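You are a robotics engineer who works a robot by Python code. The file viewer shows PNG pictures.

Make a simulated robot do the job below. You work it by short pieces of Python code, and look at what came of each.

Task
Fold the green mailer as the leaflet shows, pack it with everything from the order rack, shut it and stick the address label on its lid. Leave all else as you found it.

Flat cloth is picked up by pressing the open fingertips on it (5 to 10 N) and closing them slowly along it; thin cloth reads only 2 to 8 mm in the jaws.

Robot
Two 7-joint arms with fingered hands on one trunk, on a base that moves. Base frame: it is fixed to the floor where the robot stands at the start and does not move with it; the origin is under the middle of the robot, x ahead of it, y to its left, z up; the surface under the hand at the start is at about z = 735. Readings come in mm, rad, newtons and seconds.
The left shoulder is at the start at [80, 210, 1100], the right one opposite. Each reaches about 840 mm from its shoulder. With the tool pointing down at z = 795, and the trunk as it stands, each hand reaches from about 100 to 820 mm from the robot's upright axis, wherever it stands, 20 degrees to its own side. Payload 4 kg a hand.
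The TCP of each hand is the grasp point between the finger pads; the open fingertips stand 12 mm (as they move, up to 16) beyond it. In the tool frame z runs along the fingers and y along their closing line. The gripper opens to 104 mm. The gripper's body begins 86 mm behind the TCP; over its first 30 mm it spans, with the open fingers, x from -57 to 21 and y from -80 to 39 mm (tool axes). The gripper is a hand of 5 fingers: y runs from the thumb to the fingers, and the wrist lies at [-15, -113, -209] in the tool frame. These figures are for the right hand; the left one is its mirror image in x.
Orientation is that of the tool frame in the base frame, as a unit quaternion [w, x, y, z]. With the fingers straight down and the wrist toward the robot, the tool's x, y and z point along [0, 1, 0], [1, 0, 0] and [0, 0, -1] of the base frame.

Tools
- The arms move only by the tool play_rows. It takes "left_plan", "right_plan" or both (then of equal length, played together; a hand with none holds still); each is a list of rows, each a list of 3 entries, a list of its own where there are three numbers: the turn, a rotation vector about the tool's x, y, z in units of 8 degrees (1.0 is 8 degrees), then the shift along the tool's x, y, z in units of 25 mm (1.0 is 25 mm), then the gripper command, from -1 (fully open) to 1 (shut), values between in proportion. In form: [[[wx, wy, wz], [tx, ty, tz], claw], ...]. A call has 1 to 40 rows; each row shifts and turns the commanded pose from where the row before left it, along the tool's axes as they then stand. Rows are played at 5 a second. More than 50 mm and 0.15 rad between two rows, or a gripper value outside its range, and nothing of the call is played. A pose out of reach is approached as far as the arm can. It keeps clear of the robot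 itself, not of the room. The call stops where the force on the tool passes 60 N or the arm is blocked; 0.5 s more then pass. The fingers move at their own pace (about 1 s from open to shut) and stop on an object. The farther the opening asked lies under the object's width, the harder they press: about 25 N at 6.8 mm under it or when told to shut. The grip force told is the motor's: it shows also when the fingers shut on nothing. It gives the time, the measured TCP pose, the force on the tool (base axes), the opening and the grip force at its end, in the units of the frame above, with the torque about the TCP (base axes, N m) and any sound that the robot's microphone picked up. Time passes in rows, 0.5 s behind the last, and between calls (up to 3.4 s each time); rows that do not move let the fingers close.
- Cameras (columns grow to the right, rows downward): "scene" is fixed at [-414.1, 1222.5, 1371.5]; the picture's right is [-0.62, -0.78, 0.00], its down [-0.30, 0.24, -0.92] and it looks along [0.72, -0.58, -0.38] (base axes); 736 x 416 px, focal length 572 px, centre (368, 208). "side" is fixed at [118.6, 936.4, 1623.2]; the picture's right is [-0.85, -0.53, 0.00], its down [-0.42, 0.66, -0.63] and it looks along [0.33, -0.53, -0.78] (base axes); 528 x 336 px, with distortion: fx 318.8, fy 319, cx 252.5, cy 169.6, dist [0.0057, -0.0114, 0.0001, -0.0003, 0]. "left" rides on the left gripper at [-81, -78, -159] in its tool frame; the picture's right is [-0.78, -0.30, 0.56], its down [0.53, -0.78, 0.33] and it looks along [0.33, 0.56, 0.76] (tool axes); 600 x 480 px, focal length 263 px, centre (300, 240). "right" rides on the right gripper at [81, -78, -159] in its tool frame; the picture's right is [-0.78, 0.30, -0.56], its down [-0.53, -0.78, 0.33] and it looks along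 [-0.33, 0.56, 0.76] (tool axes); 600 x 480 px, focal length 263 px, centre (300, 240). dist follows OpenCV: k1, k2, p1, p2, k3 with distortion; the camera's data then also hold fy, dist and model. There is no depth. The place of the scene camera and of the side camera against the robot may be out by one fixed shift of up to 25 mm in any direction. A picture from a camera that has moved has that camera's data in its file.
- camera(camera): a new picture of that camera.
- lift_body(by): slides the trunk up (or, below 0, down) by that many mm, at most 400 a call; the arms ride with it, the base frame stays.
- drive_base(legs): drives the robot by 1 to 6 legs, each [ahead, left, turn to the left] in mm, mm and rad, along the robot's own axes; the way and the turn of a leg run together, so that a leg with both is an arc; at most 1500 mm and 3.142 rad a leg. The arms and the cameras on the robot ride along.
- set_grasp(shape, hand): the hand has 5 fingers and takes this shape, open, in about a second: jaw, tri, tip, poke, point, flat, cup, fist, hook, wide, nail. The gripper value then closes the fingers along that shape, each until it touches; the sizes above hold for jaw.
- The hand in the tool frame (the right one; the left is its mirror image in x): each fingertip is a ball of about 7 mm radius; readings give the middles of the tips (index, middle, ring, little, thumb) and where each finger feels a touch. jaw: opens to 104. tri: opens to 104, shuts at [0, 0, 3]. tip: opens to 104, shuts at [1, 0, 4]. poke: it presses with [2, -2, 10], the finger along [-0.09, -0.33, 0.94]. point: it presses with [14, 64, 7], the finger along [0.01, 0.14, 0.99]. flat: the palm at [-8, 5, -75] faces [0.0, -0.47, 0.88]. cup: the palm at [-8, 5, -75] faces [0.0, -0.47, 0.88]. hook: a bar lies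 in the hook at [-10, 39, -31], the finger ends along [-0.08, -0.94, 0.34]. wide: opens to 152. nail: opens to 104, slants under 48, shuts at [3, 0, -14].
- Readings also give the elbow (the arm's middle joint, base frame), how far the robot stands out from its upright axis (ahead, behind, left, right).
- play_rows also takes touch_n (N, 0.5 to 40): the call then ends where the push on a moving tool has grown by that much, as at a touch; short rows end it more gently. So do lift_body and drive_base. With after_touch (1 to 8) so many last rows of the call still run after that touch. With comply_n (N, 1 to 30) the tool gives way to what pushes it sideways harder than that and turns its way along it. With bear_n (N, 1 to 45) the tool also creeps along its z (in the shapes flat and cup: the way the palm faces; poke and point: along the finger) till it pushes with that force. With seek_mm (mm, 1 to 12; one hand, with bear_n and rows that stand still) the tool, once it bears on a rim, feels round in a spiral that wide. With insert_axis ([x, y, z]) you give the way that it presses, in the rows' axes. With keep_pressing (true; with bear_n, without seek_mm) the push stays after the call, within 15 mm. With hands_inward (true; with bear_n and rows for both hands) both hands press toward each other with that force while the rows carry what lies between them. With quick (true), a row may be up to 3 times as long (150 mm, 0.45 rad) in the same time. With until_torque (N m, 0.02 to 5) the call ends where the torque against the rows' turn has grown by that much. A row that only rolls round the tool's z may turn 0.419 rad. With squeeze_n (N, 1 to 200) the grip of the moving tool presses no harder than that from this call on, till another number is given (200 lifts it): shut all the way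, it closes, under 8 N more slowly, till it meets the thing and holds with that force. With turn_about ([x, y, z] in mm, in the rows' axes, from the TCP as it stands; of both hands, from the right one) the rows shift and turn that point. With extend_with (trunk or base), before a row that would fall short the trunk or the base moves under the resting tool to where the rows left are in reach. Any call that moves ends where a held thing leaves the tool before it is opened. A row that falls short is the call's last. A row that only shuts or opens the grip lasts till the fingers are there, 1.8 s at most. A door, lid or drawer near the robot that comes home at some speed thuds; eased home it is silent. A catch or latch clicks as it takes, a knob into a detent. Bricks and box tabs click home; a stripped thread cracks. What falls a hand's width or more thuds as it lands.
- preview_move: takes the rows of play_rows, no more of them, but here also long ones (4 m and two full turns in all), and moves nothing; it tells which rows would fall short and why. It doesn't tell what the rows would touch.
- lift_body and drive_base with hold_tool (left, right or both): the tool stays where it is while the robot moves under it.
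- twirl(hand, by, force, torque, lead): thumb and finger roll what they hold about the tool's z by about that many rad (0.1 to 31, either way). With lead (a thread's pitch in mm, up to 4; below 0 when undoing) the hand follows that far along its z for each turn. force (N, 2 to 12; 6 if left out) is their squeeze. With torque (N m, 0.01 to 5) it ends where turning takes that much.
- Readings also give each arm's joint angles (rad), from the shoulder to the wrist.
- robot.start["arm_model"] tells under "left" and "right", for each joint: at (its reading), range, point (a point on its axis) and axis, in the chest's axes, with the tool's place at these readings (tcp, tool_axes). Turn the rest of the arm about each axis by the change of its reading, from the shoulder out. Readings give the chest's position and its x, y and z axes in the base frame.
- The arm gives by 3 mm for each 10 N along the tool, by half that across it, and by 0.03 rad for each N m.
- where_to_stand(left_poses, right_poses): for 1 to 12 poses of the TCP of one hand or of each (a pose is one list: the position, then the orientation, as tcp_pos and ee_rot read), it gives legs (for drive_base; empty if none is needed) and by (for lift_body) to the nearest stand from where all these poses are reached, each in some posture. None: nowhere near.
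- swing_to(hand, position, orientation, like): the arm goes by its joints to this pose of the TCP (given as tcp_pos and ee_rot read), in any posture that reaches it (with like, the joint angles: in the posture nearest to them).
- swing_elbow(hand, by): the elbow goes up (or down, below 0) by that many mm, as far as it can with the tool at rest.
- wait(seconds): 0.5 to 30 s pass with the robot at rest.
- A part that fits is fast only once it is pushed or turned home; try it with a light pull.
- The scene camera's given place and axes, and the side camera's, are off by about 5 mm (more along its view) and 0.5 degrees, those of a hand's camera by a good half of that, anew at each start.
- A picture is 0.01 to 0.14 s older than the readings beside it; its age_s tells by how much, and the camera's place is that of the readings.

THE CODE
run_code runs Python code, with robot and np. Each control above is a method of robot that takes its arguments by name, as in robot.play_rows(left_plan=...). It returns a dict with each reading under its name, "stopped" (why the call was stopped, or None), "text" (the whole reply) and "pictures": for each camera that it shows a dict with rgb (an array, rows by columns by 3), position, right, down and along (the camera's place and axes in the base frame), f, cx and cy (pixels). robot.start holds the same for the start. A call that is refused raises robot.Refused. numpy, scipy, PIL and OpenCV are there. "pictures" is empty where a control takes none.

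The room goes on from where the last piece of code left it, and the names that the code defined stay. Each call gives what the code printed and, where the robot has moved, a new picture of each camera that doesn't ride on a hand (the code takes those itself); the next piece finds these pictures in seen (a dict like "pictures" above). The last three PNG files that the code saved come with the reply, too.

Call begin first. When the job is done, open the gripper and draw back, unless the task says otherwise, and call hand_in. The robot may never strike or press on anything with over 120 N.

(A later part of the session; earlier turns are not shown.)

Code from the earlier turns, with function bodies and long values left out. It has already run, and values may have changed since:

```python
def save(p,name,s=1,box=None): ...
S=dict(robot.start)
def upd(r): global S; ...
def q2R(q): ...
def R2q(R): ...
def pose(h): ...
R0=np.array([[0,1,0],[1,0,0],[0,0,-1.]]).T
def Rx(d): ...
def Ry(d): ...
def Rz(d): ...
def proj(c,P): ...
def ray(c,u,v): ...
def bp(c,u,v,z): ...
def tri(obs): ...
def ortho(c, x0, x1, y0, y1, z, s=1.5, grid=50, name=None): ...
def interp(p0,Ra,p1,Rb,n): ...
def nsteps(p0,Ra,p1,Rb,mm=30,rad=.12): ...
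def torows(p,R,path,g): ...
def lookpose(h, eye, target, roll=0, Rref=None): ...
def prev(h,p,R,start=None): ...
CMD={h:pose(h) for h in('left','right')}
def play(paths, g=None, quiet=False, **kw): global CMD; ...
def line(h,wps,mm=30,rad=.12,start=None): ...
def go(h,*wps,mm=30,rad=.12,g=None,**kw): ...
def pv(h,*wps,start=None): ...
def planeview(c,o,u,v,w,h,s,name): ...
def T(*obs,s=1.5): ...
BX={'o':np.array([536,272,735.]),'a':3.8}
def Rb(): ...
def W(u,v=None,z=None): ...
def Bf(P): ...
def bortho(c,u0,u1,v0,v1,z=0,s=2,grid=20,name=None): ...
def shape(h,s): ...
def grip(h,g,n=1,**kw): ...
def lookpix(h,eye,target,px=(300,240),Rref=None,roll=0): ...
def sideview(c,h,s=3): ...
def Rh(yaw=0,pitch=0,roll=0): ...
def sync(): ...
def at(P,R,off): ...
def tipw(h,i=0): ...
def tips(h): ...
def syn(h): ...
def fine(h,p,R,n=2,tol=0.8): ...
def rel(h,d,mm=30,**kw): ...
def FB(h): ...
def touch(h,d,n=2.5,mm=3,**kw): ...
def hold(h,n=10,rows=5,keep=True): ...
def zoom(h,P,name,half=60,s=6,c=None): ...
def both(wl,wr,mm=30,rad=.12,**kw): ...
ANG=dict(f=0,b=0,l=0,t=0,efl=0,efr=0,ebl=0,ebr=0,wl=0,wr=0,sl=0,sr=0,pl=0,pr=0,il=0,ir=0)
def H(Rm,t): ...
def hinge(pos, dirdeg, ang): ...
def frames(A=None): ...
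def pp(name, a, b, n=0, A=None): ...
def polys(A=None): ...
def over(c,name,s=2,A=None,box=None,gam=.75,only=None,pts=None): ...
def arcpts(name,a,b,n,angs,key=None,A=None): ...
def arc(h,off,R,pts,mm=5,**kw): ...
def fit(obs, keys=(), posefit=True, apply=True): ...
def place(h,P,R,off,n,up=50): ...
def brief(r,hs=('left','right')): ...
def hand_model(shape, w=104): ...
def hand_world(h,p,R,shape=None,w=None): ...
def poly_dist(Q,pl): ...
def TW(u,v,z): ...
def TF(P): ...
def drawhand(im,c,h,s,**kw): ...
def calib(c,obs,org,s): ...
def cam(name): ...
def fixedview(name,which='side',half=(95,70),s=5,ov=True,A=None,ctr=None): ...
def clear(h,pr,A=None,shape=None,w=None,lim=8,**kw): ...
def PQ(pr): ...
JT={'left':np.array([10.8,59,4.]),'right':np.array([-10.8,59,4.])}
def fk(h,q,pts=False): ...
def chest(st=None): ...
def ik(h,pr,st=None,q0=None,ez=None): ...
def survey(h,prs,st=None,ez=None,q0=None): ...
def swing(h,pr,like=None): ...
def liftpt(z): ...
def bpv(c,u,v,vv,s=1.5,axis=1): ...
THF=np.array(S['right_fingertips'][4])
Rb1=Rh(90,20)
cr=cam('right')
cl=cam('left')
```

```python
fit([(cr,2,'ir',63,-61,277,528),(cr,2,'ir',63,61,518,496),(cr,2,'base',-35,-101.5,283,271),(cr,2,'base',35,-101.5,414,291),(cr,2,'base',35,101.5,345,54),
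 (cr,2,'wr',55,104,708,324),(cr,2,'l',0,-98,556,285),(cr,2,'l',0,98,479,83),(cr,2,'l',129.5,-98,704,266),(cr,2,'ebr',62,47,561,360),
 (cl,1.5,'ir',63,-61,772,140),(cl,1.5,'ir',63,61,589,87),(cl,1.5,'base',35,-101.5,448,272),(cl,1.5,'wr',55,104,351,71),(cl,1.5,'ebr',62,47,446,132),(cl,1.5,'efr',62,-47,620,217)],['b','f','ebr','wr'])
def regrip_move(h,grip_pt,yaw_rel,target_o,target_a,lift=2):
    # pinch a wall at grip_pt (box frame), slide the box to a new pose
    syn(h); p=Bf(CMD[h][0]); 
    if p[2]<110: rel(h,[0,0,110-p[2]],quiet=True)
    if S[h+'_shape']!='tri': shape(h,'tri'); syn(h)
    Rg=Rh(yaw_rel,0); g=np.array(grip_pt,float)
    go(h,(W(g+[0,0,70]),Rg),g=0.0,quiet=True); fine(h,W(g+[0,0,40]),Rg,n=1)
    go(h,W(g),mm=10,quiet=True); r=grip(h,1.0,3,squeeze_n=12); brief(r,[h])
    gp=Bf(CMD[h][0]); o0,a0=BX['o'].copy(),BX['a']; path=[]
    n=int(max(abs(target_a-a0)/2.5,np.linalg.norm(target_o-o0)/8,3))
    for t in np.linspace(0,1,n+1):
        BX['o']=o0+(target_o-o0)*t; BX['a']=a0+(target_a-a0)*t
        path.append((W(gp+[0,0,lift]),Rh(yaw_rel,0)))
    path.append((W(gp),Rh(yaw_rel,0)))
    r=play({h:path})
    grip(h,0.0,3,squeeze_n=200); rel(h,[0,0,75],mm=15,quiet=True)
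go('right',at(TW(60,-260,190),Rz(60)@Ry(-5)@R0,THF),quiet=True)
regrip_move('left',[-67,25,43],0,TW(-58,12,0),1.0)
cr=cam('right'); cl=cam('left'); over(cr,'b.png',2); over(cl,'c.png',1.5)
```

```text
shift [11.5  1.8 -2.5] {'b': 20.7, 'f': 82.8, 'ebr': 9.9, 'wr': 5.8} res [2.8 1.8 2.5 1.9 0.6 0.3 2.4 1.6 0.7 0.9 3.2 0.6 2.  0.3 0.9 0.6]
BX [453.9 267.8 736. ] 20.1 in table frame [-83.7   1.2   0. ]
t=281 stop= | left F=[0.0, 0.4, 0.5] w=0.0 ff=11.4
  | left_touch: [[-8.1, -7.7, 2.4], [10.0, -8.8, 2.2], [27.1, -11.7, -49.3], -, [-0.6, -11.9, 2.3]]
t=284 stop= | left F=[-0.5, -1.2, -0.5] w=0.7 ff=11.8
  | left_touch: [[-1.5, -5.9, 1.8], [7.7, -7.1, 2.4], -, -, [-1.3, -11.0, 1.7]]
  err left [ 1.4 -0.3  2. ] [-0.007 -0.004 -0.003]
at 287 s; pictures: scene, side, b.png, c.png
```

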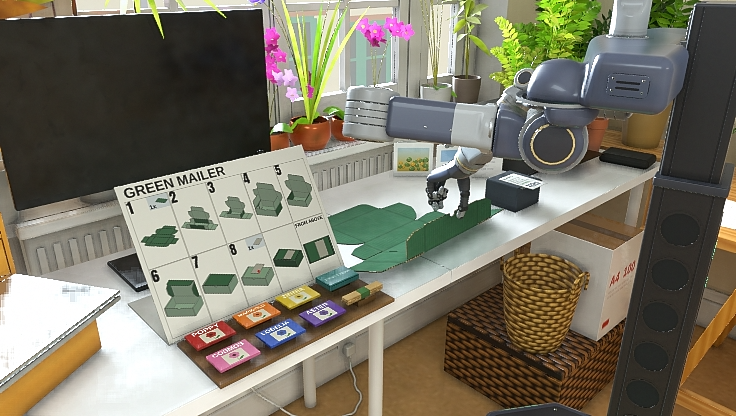

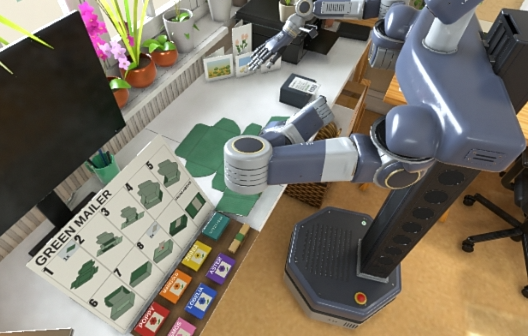

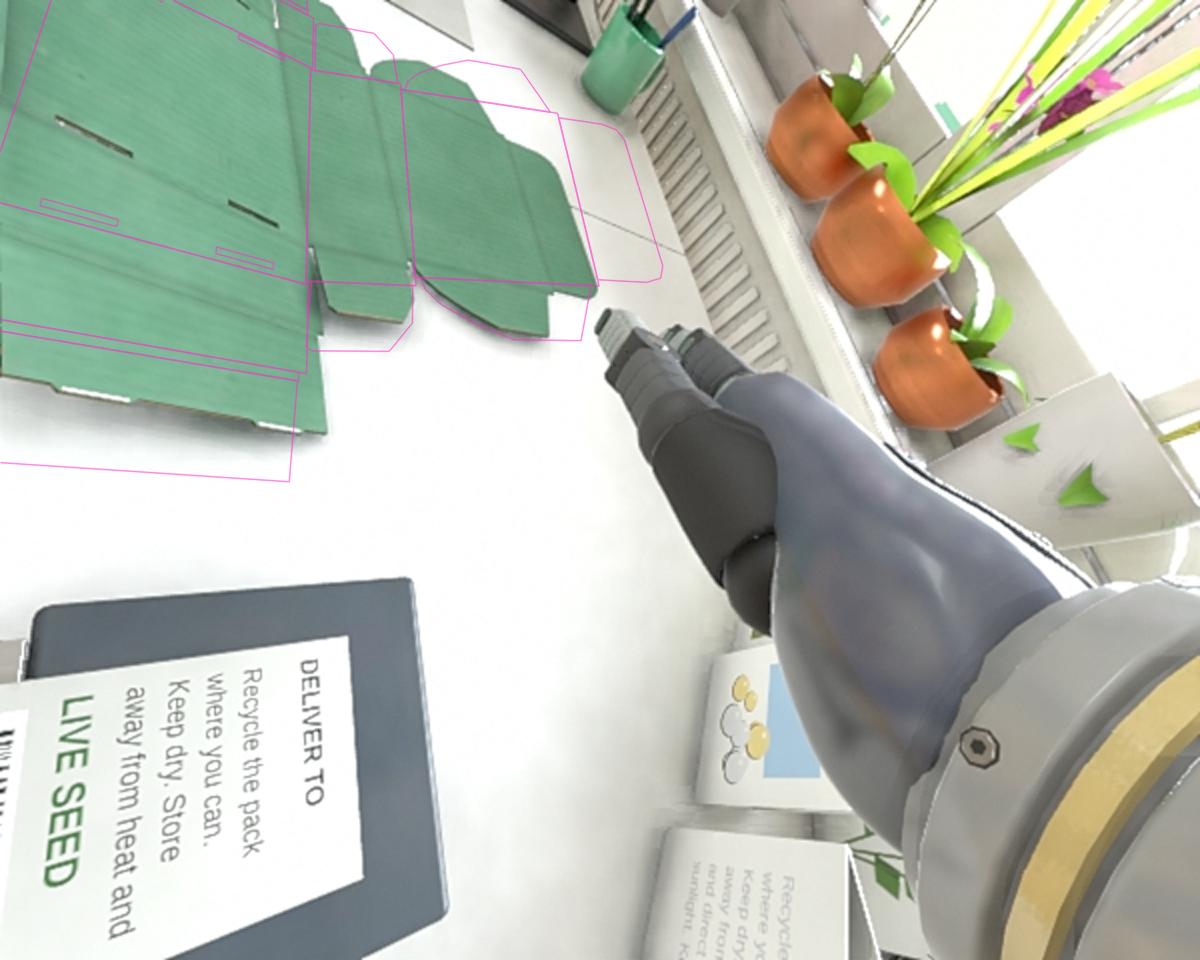

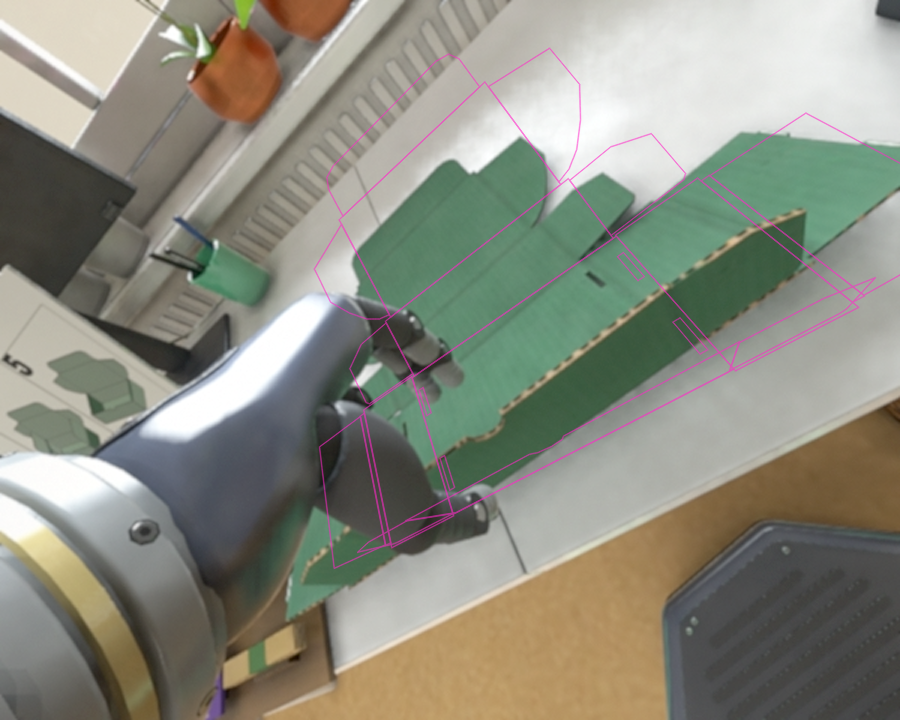

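```python
P=W(-67,25,0); BX['a']=9.; BX['o']=P-Rb()@np.array([-65,25,0])
syn('left'); rel('left',[0,0,25],quiet=True); shape('left','jaw'); syn('left')
Rj=Rh(0,-3)
go('left',at(W(-10,-62,130),Rj,JT['left']),at(W(-10,-62,40),Rj,JT['left']),mm=20,quiet=True)
syn('left'); r=rel('left',[0,0,-38],mm=3,touch_n=5); hold('left',22,8); tips('left')
ANG['b']=20; ANG['f']=83
cr=cam('right'); cl=cam('left'); over(cr,'b.png',2); over(cl,'c.png',1.5)
```

```text
t=294 stop=stopped in row 13 (left hand): the force on the tool changed by as muc | left F=[-0.5, -0.1, 1.1] w=97.5 ff=0.1
  | left_touch: [-, [6.5, 62.6, 12.7], -, -, -]
  err left [0.5 1.4 8.4] [ 0.002 -0.004  0.001]
hold left [-5.2  2.8 21.9] [ -9.9 -77.6   9.9] None
left tips B: [[-9.9, -77.6, 9.9], [-9.7, -61.0, 8.4], [-8.2, -43.6, 13.2], [-10.8, -29.2, 32.3], [-125.8, -71.9, 11.5]] elbow [375.3, 477.8, 1062.7] q [-0.183, 1.34, -2.014, 1.751, 0.637, -1.463, 2.054]
at 297 s; pictures: scene, side, b.png, c.png
```

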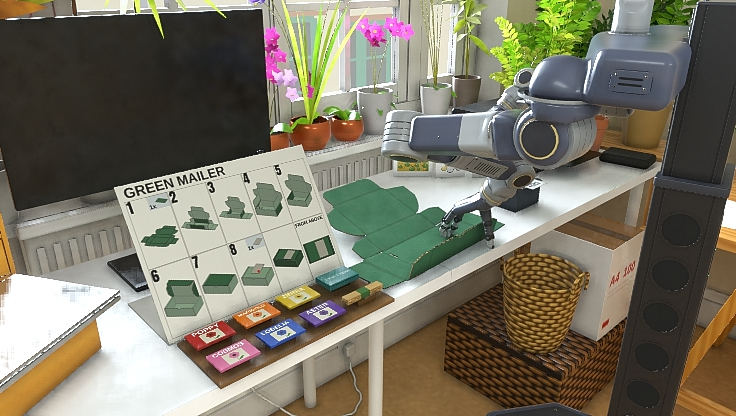

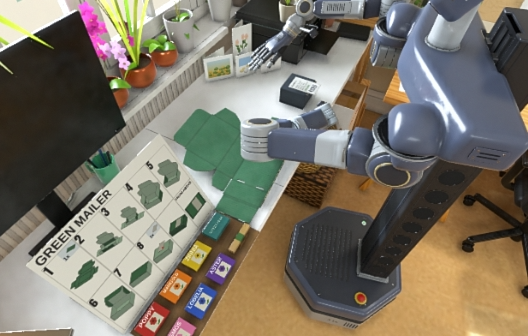

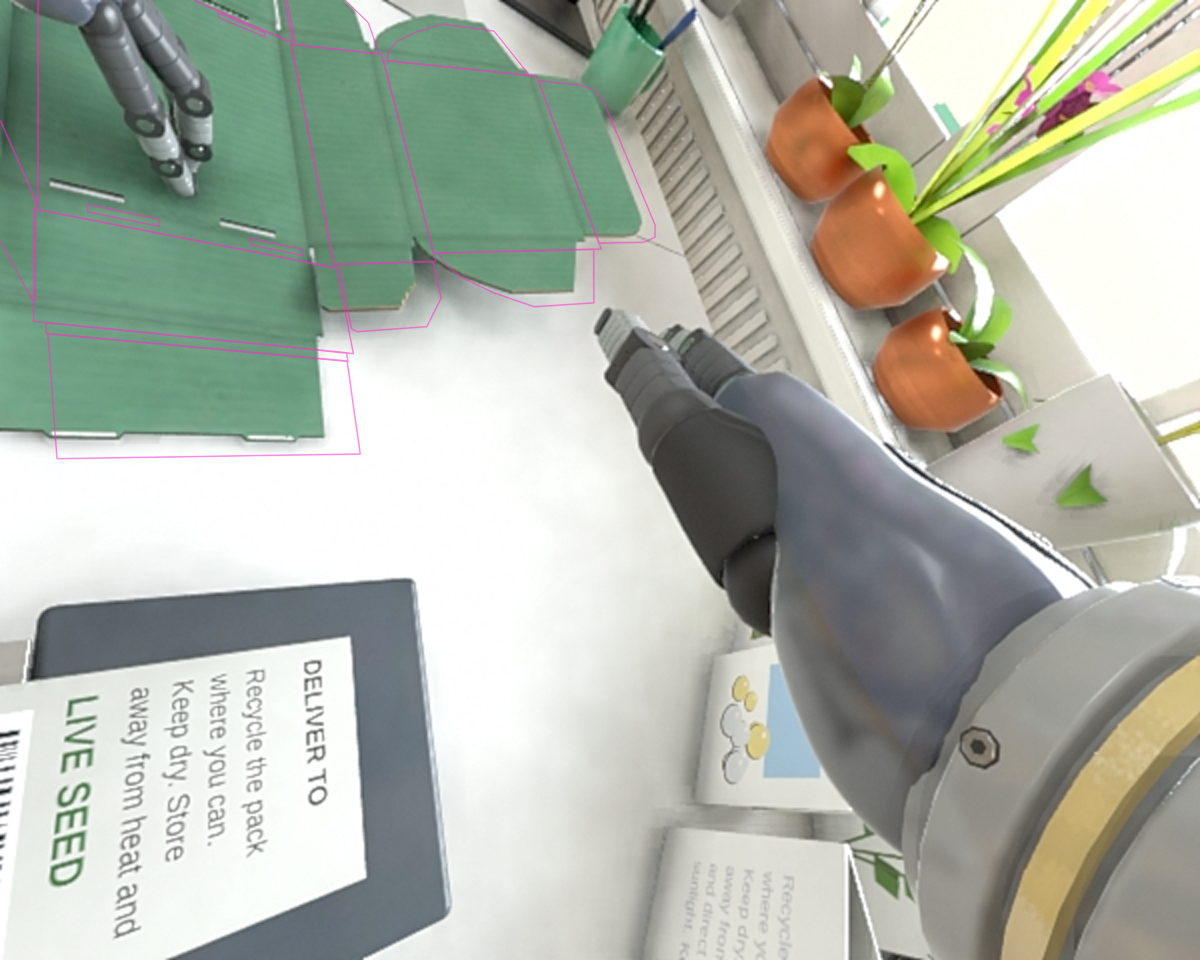

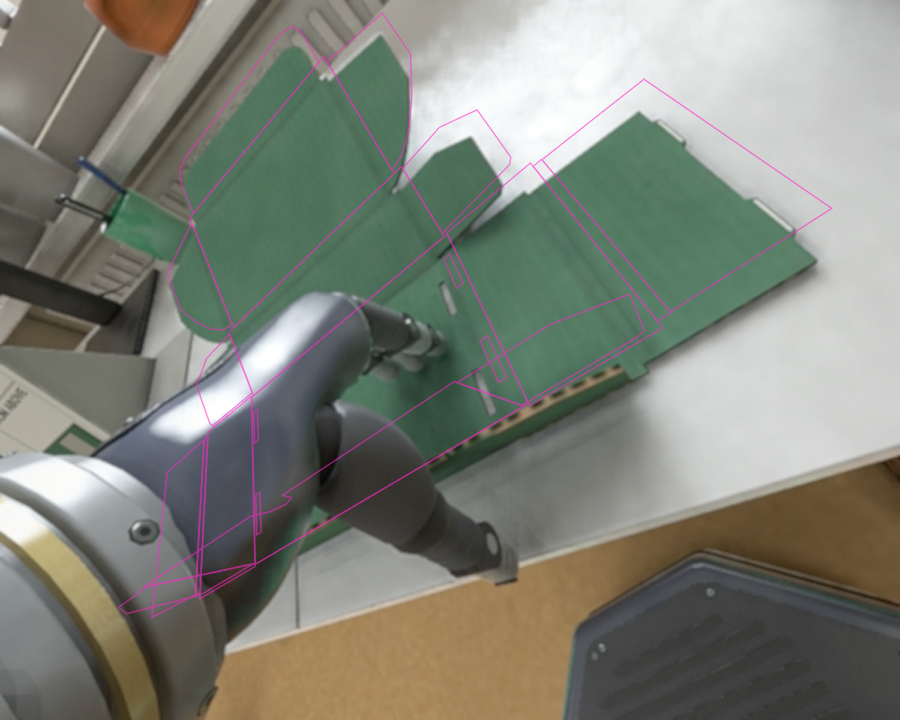

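```python
fit([(cr,2,'ir',63,61,324,437),(cr,2,'base',-35,-101.5,87,191),(cr,2,'base',35,-101.5,247,228),
 (cr,2,'wr',55,104,573,292),(cr,2,'l',0,-98,415,238),(cr,2,'l',0,98,376,48),(cr,2,'l',129.5,-98,586,243),(cr,2,'ebr',62,47,400,307),
 (cl,1.5,'ir',63,-61,817,261),(cl,1.5,'ir',63,61,639,112),(cl,1.5,'base',35,-101.5,448,298),(cl,1.5,'wr',55,104,380,36),(cl,1.5,'ebr',62,47,470,137),(cl,1.5,'efr',62,-47,620,368)],['b','f','ebr','wr'])
tips('left'); print(clear('left',pose('left'),lim=15))
THF=np.array(S['right_fingertips'][4])
Rb1=Rh(88,19)
pts=[[180,-175,29],[180,-84,29]]+[pp('b',d,-84,-9.5,{'b':th}) for th,d in((25,120),(40,108),(60,90),(80,72),(100,58),(131,55))]
for P,th in zip(pts,(20,20,25,40,60,80,100,131)): print(np.round(P),clear('right',at(W(P),Rb1,THF),{'b':th},lim=10,other=pose('left')))
pv('right',at(W(180,-175,100),Rb1,THF),*[at(W(P),Rb1,THF) for P in pts])
```

```text
shift [-11.4  13.8  -1.1] {'b': 17.9, 'f': 75.9, 'ebr': 10.3, 'wr': 7.4} res [1.9 1.8 1.6 0.5 1.6 3.6 1.7 0.9 4.  1.9 3.  0.6 1.1 0.3]
BX [466.1 301.4 736. ] 7.9 in table frame [-69.3  34.    0. ]
left tips B: [[3.3, -91.4, 9.9], [3.2, -74.7, 8.4], [4.4, -57.4, 13.2], [1.5, -43.0, 32.3], [-112.7, -88.0, 11.5]] elbow [375.3, 477.8, 1062.7] q [-0.183, 1.34, -2.014, 1.751, 0.637, -1.463, 2.054]
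base/middle:-1 TABLE/middle:2 f/thumb:3 efr/thumb:8 sr/index:10
[ 180 -175   29] 
[180 -84  29] wr/palm:-18 l/index:-4
[179. -84.  43.] wr/palm:-17 l/index:-4
[156. -84.  63.] wr/palm:-4 l/thumb:0
[120. -84.  74.] l/thumb:1 wr/thumb:1
[ 89. -84.  70.] l/thumb:1 wr/thumb:2 b/thumb:3 ebr/thumb:7
[ 66. -84.  60.] b/thumb:1 ebr/thumb:3 l/thumb:4 wr/thumb:6
[ 38. -84.  49.] b/thumb:-0 ebr/thumb:3 l/thumb:5 wr/thumb:8
14 every row is in reach
at 299 s; pictures: scene, side
```

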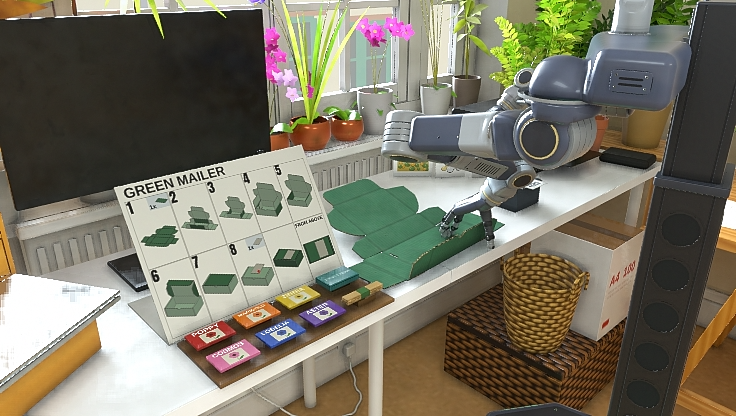

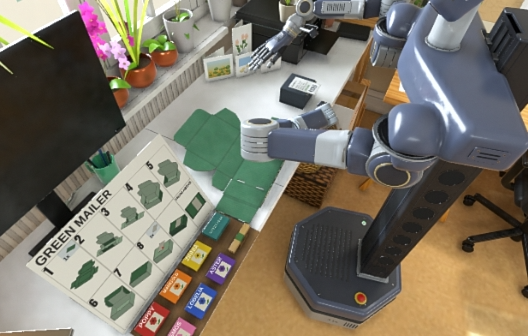

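```python
Rb0=Rh(80,19)
for P in([185,-215,100],[185,-215,27]): print(clear('right',at(W(P),Rb0,THF),lim=25))
syn('right'); go('right',at(W(185,-215,120),Rb0,THF),at(W(185,-215,50),Rb0,THF),quiet=True)
fine('right',*at(W(185,-213,27),Rb0,THF),n=1); tips('right')
r=go('right',at(W(185,-135,27),Rh(84,19),THF),mm=8,touch_n=3); tips('right')
cr=cam('right'); cl=cam('left'); over(cr,'b.png',1.5); over(cl,'c.png',1.5)
```

```text
TABLE/index:9 CARDS:26
right tips B: [[221.3, -174.7, 20.1], [245.6, -169.6, 13.7], [264.7, -183.1, 16.1], [283.3, -209.7, 26.0], [184.6, -213.2, 29.3]] elbow [448.7, -100.8, 983.7] q [0.703, 1.087, -1.452, 0.288, 2.318, -1.368, -1.951]
t=307 stop= | right F=[-0.5, 0.4, 0.4] w=95.8 ff=0.1
  | left_touch: [-, [8.9, 62.1, 11.3], -, -, -]
  err right [-1.3  0.3 -1. ] [ 0.004 -0.004  0.001]
right tips B: [[217.3, -93.7, 17.1], [241.2, -86.8, 10.9], [261.2, -98.8, 13.4], [281.7, -124.0, 23.2], [183.5, -134.8, 26.0]] elbow [456.8, -74.8, 980.7] q [0.613, 1.07, -1.478, 0.396, 2.334, -1.264, -1.887]
at 307 s; pictures: scene, side, b.png, c.png
```

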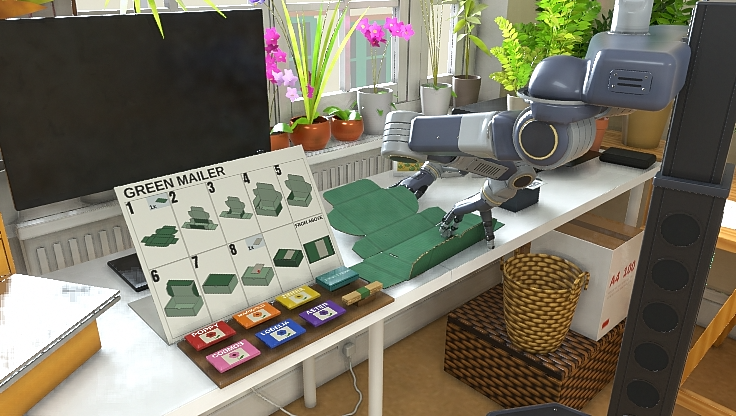

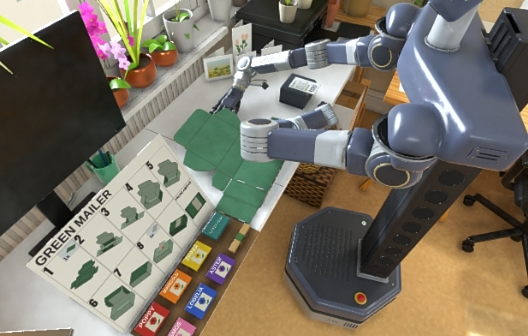

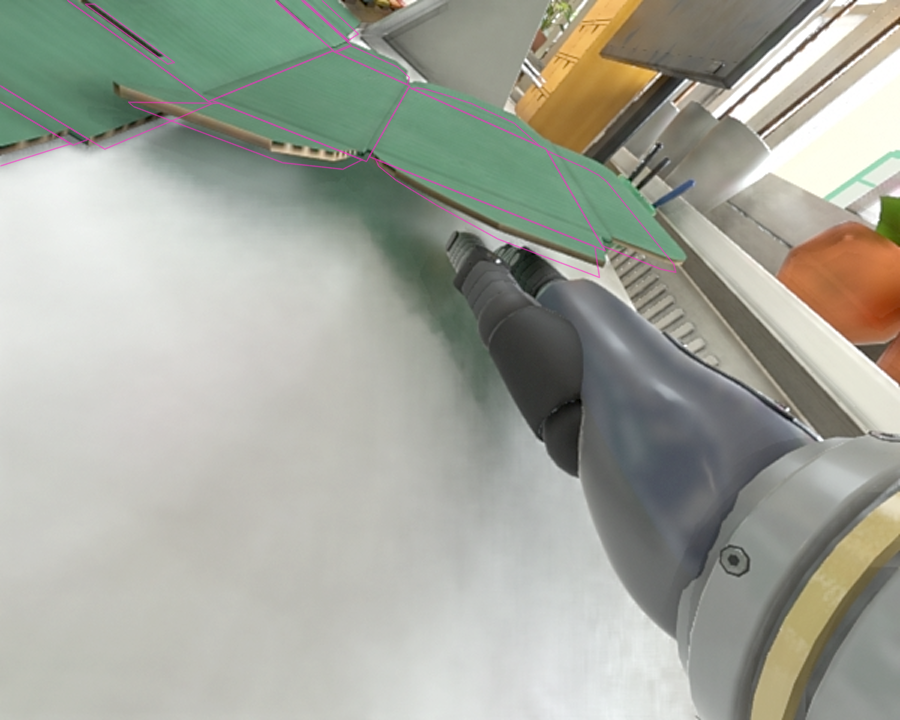

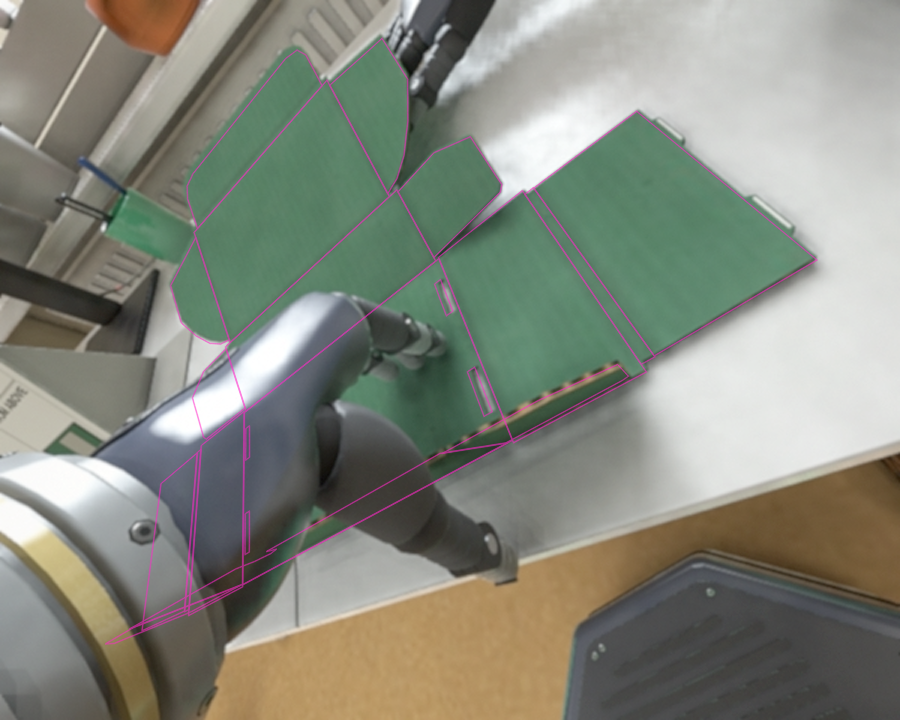

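```python
r=go('right',at(W(186,-114,30),Rh(86,19),THF),at(W(180,-102,48),Rb1,THF),mm=5); print(FB('left'))
r=go('right',at(W(162,-90,65),Rb1,THF),at(W(140,-86,73),Rb1,THF),at(W(120,-84,74),Rb1,THF),mm=5); print(FB('left'))
ANG['b']=58
cr=cam('right'); cl=cam('left'); over(cr,'b.png',1.5); over(cl,'c.png',1.5)
```

```text
t=312 stop= | right F=[0.3, 0.1, -0.3] w=95.8 ff=0.1
  | left_touch: [-, [9.5, 61.6, 11.7], -, -, -]
  err right [ 0.8 -0.3  0.4] [0.002 0.001 0.001]
[-6.4  1.9 23.1]
t=316 stop= | right F=[1.5, -0.4, -0.4] w=95.8 ff=0.3
  | left_touch: [-, [8.9, 61.8, 10.4], -, -, -]
  | right_touch: [-, -, -, -, [48.2, 62.1, -48.4]]
  err right [-1.2 -0.8  1. ] [-0.     0.008 -0.004]
[-6.1  2.5 22. ]
at 316 s; pictures: scene, side, b.png, c.png
```

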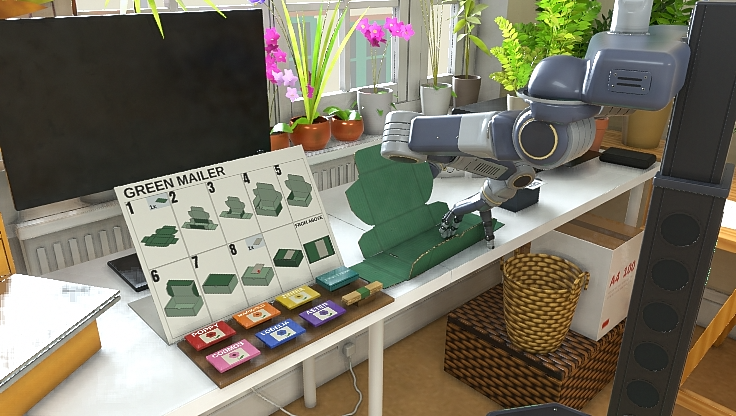

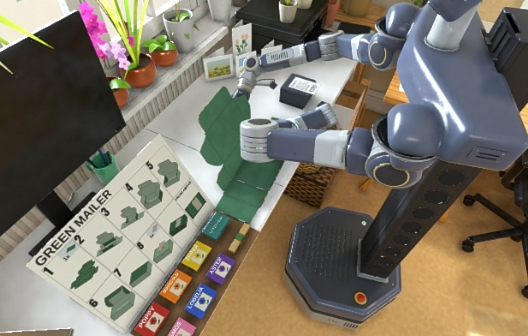

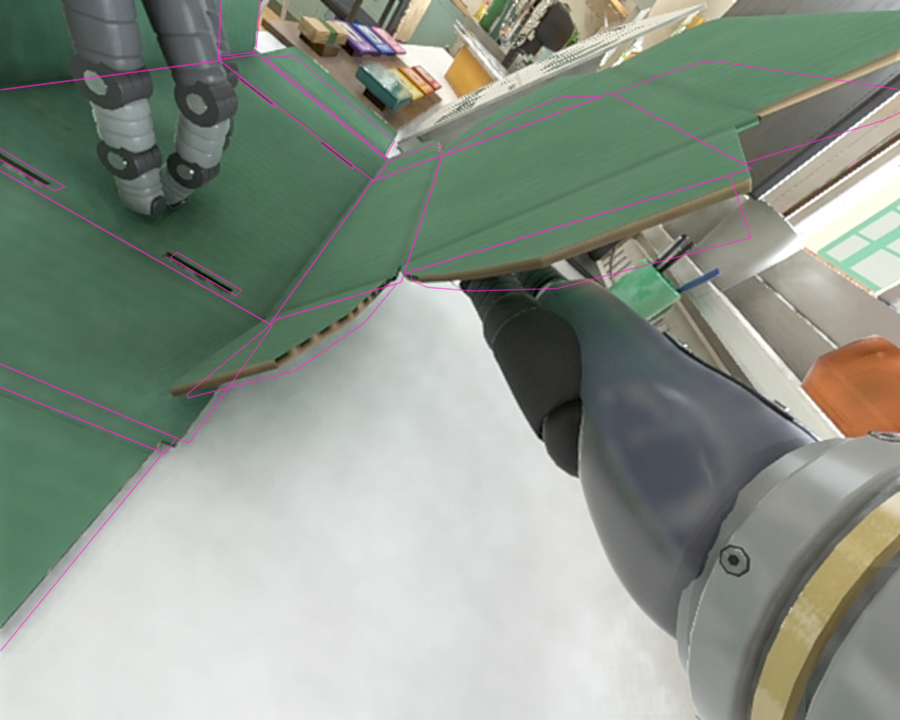

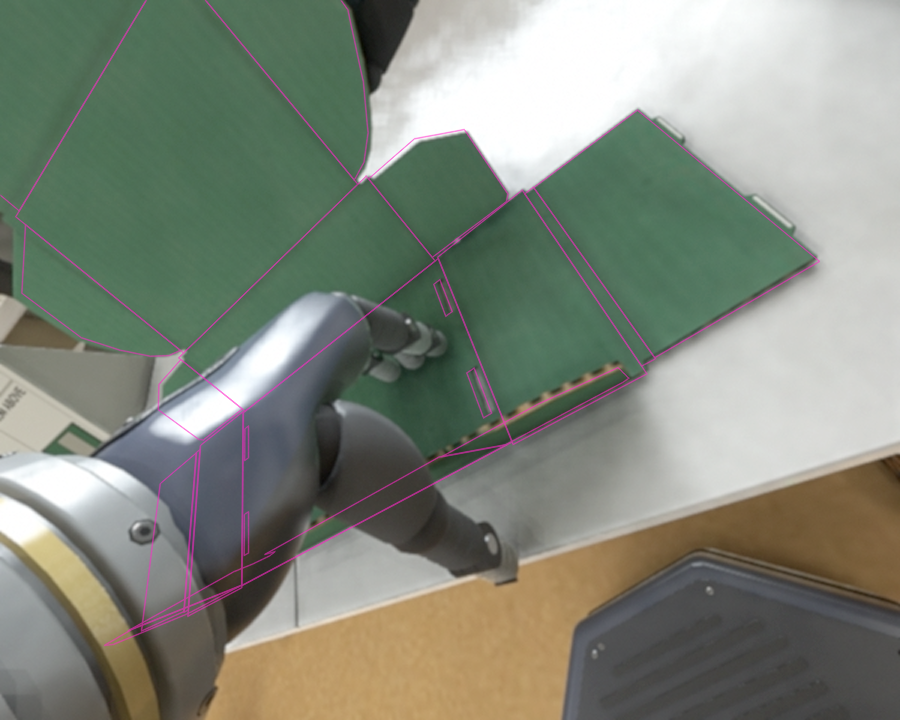

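```python
for th in(105,115,122): print(th,clear('left',pose('left'),{'b':th,'l':6},lim=15))
def bpts(lst,v=-84): return [pp('b',d,v,-9.5,{'b':th}) for th,d in lst]
arc('right',THF,Rb1,bpts([(70,80),(80,72),(90,64),(100,58),(105,56)]),mm=6); print(FB('left'))
ANG['b']=105
cr=cam('right'); cl=cam('left'); over(cr,'b.png',1.5); over(cl,'c.png',1.5)
for u,pit in((-30,0),(-30,4),(-25,4)): print(u,pit,clear('left',at(W(u,-74,9),Rh(0,pit),JT['left']),{'b':133,'l':6},lim=20))
```

```text
105 base/middle:-0 TABLE/middle:3 f/thumb:5 efr/thumb:9 sr/index:10
115 base/middle:-0 TABLE/middle:3 f/thumb:5 efr/thumb:9 sr/index:10
122 base/middle:-0 TABLE/middle:3 f/thumb:5 l/palm:5 wr/palm:6 efr/thumb:9 sr/index:10
t=321 stop= | right F=[4.2, -0.3, 3.2] w=95.8 ff=0.1
  | left_touch: [-, [9.2, 61.3, 10.7], -, -, -]
  | right_touch: [-, -, -, -, [45.5, 56.1, -45.5]]
  err right [ 0.7 -1.1  3.9] [ 0.008  0.013 -0.005]
[-5.7  2.  24.4]
-30 0 t/wrist:-2 l/palm:-1 base/middle:-1 wr/palm:1 TABLE/middle:2 sr/index:11 f/little:20
-30 4 base/middle:-1 TABLE/middle:2 l/palm:5 wr/palm:7 t/palm:10 sr/index:11 f/little:15
-25 4 base/middle:-1 l/palm:2 TABLE/middle:2 wr/palm:4 t/wrist:7 sr/index:11 f/little:19
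at 321 s; pictures: scene, side, b.png, c.png
```

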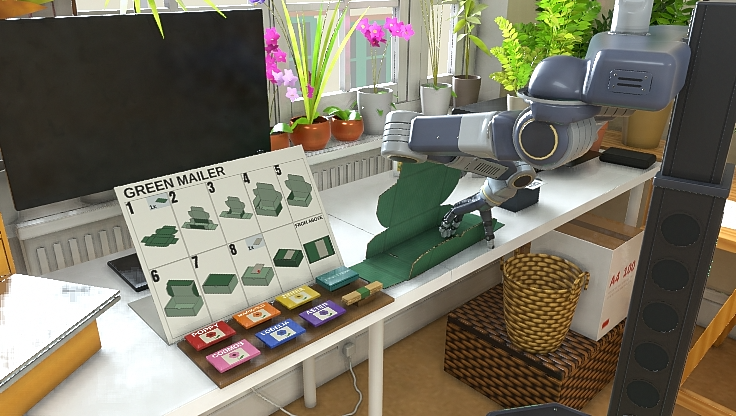

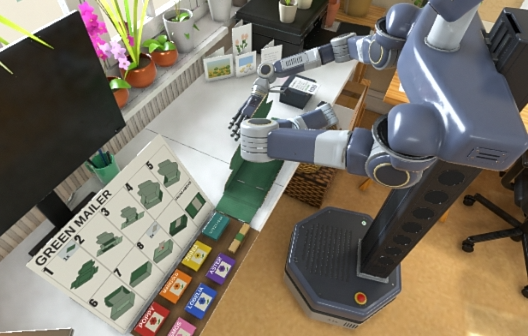

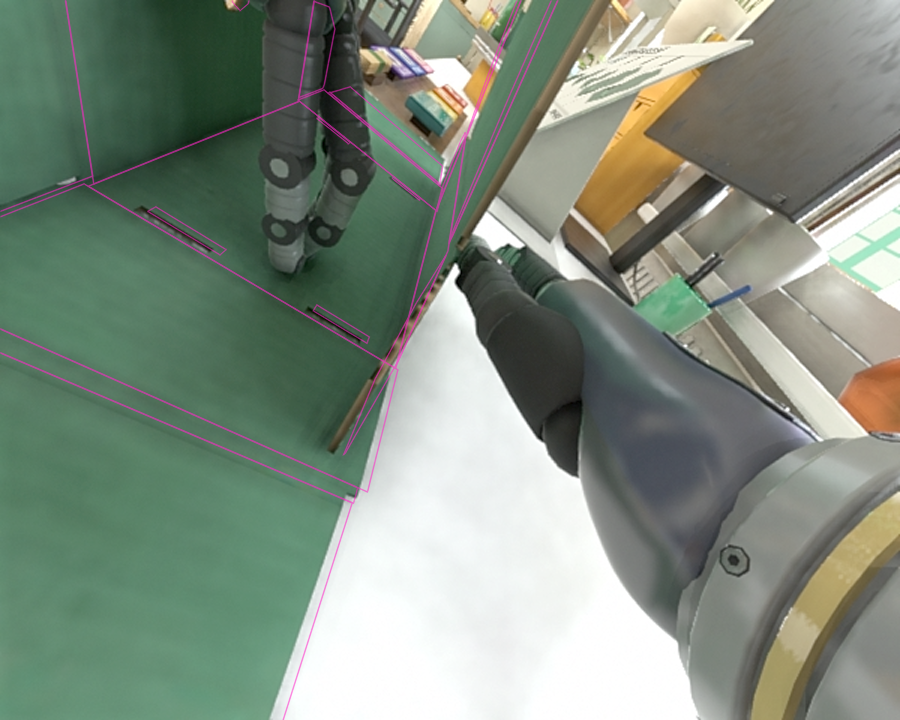

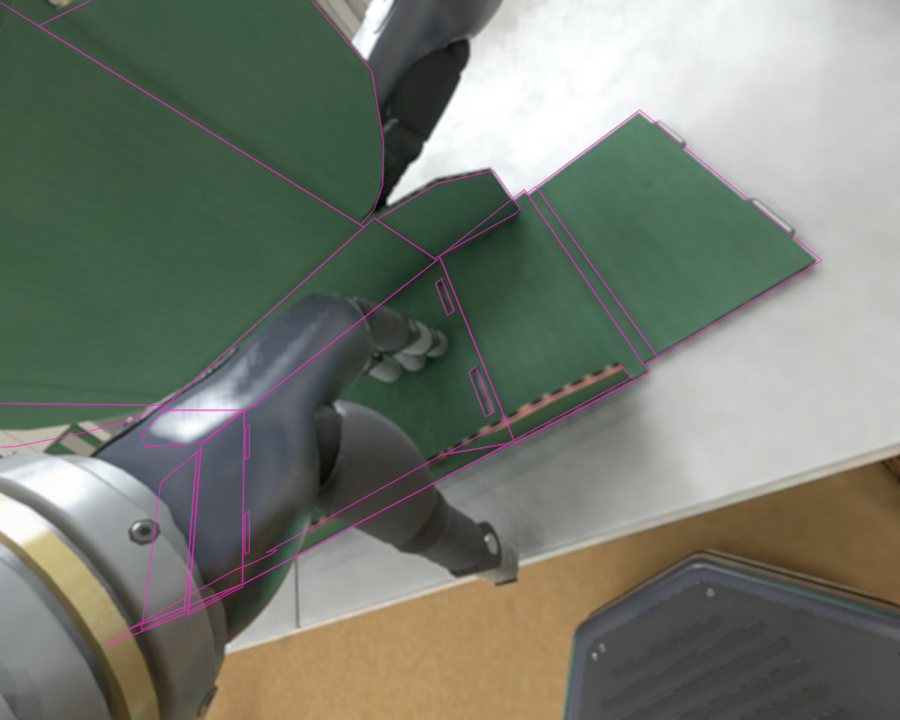

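```python
arc('right',THF,Rb1,bpts([(95,60),(80,64),(65,70),(55,74)]),mm=8,quiet=True)
syn('left'); rel('left',[0,0,14],mm=5,quiet=True)
Rj=Rh(0,7)
go('left',at(W(-35,-72,18),Rj,JT['left']),mm=10,quiet=True); syn('left')
r=rel('left',[0,0,-16],mm=2,touch_n=3); hold('left',22,8); tips('left')
ANG['b']=60
cl=cam('left'); over(cl,'a.png',1.5)
arc('right',THF,Rb1,bpts([(65,70),(80,64),(95,58),(105,56),(112,55),(119,55),(125,55),(130,55)]),mm=6); print(FB('left'))
ANG['b']=128
cr=cam('right'); cl=cam('left'); over(cr,'b.png',1.5); over(cl,'c.png',1.5)
```

```text
t=329 stop=stopped in row 3 (left hand): the force on the tool changed by as much | left F=[1.5, -0.0, 3.1] w=97.1 ff=0.0
  | left_touch: [-, [9.9, 58.7, 11.4], -, -, -]
  err left [ 1.6 -0.3 16.1] [ 0.002 -0.007 -0.003]
hold left [-8.9  1.7 22.9] [-37.2 -89.2  10.9] None
left tips B: [[-37.2, -89.2, 10.9], [-36.7, -72.2, 11.0], [-35.6, -55.2, 14.1], [-40.4, -40.6, 32.5], [-152.4, -82.9, -1.6]] elbow [376.7, 453.0, 1043.7] q [-0.265, 1.251, -2.112, 1.841, 0.447, -1.627, 2.238]
t=336 stop= | right F=[3.7, 1.4, 1.5] w=95.8 ff=0.0
  | left_touch: [-, [9.4, 60.7, 11.8], -, -, -]
  | right_touch: [-, -, -, -, [55.6, 54.9, -41.6]]
  err right [ 0.3 -1.6  3.2] [ 0.004  0.011 -0.007]
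[-3.1  1.2 20.7]
at 336 s; pictures: scene, side, a.png, b.png, c.png
```

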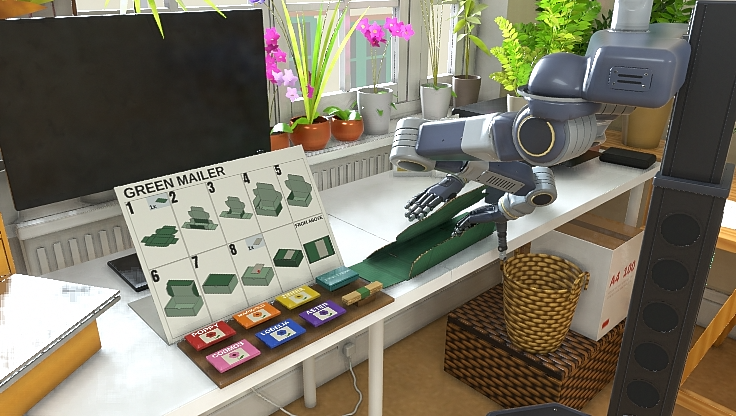

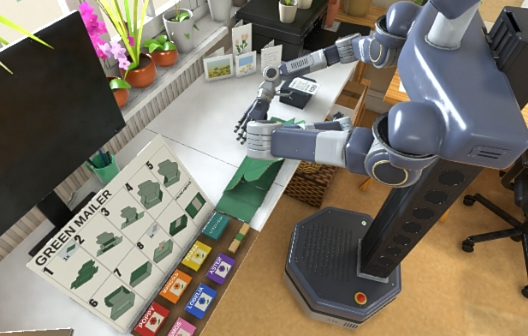

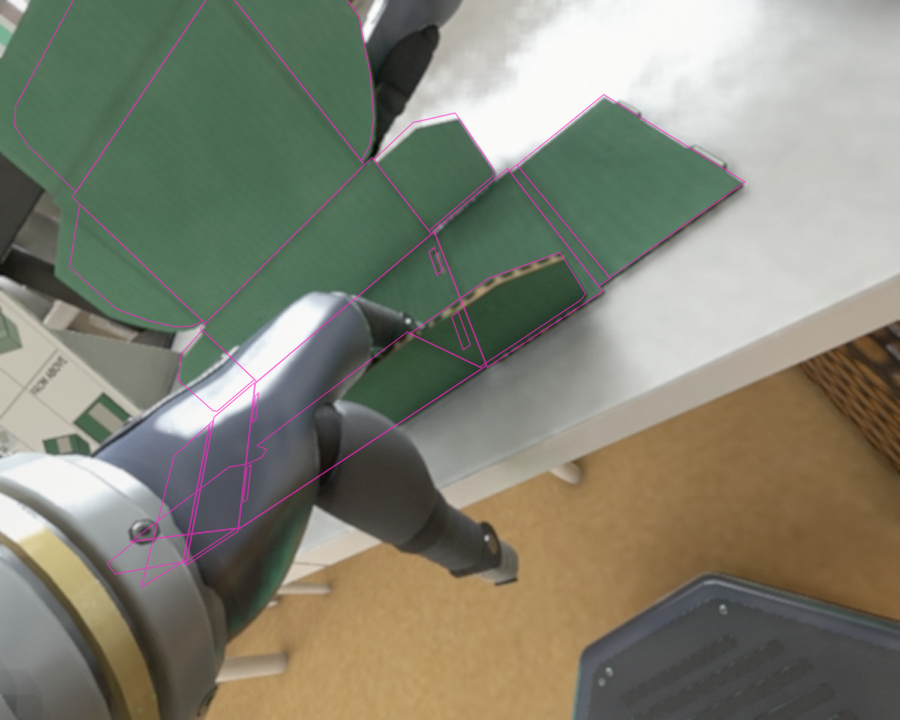

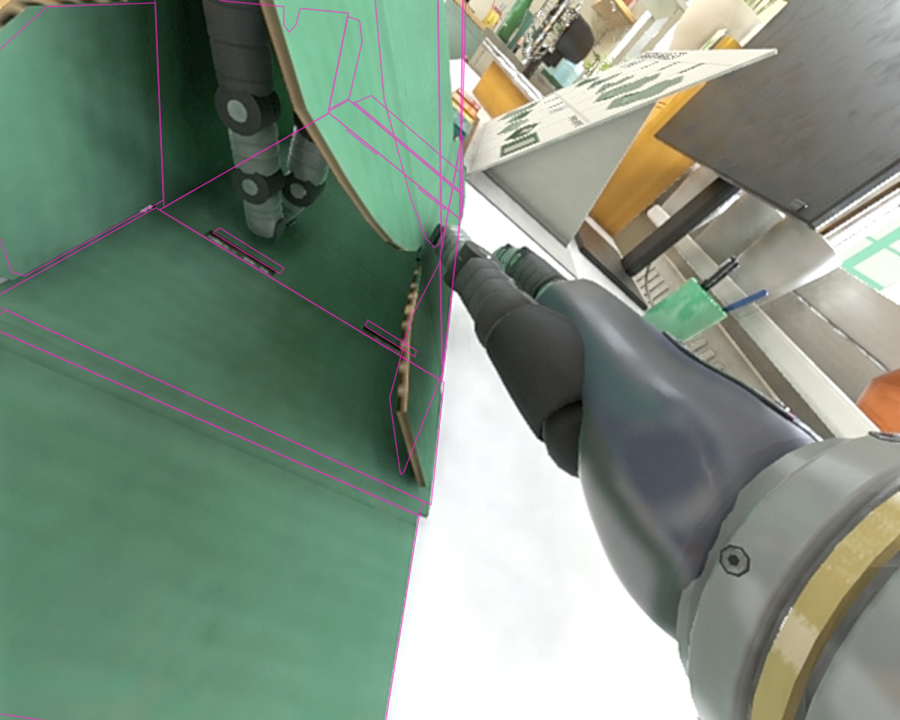

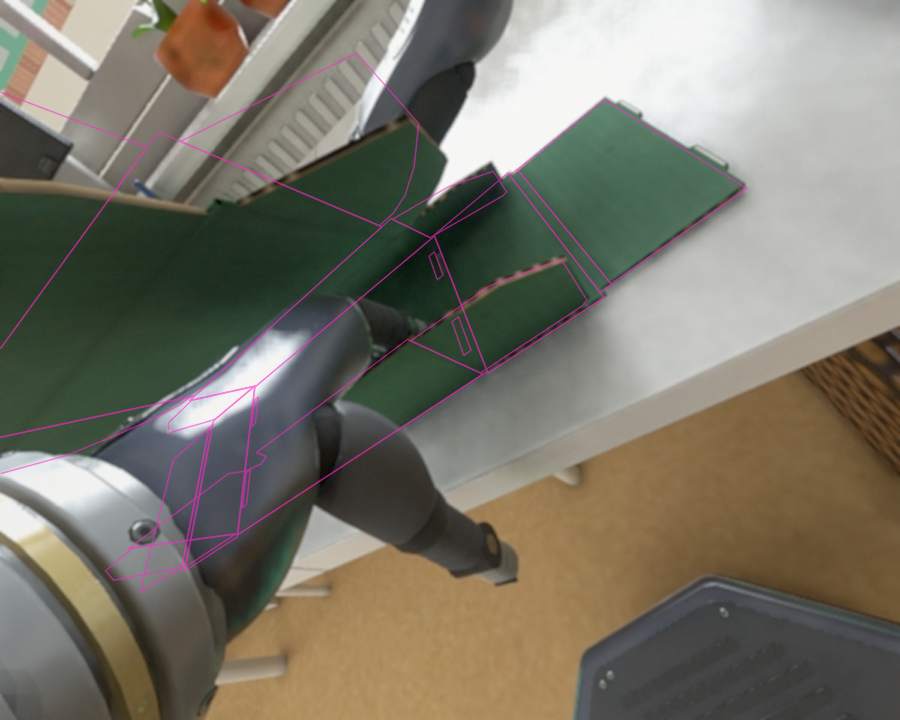

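```python
arc('right',THF,Rb1,bpts([(132,54),(135,54)]),mm=4); print(FB('left'))
arc('right',THF,Rb1,bpts([(125,55),(110,55),(95,56),(80,58),(68,62)]),mm=8,quiet=True)
go('right',at(W(115,-200,70),Rb1,THF),at(W(30,-230,140),Rh(70,10),THF),quiet=True)
ANG.update(b=90,l=5,ebr=3)
cr=cam('right'); cl=cam('left'); over(cr,'b.png',2); over(cl,'c.png',1.5)
```

```text
t=337 stop= | right F=[2.2, -0.5, 3.8] w=95.8 ff=0.0
  | left_touch: [-, [9.7, 61.6, 11.6], -, -, -]
  | right_touch: [-, -, -, -, [49.2, 58.0, -40.3]]
  err right [-0.5 -1.4  4. ] [ 0.008  0.012 -0.001]
[-4.1 -0.1 21.2]
at 341 s; pictures: scene, side, b.png, c.png
```

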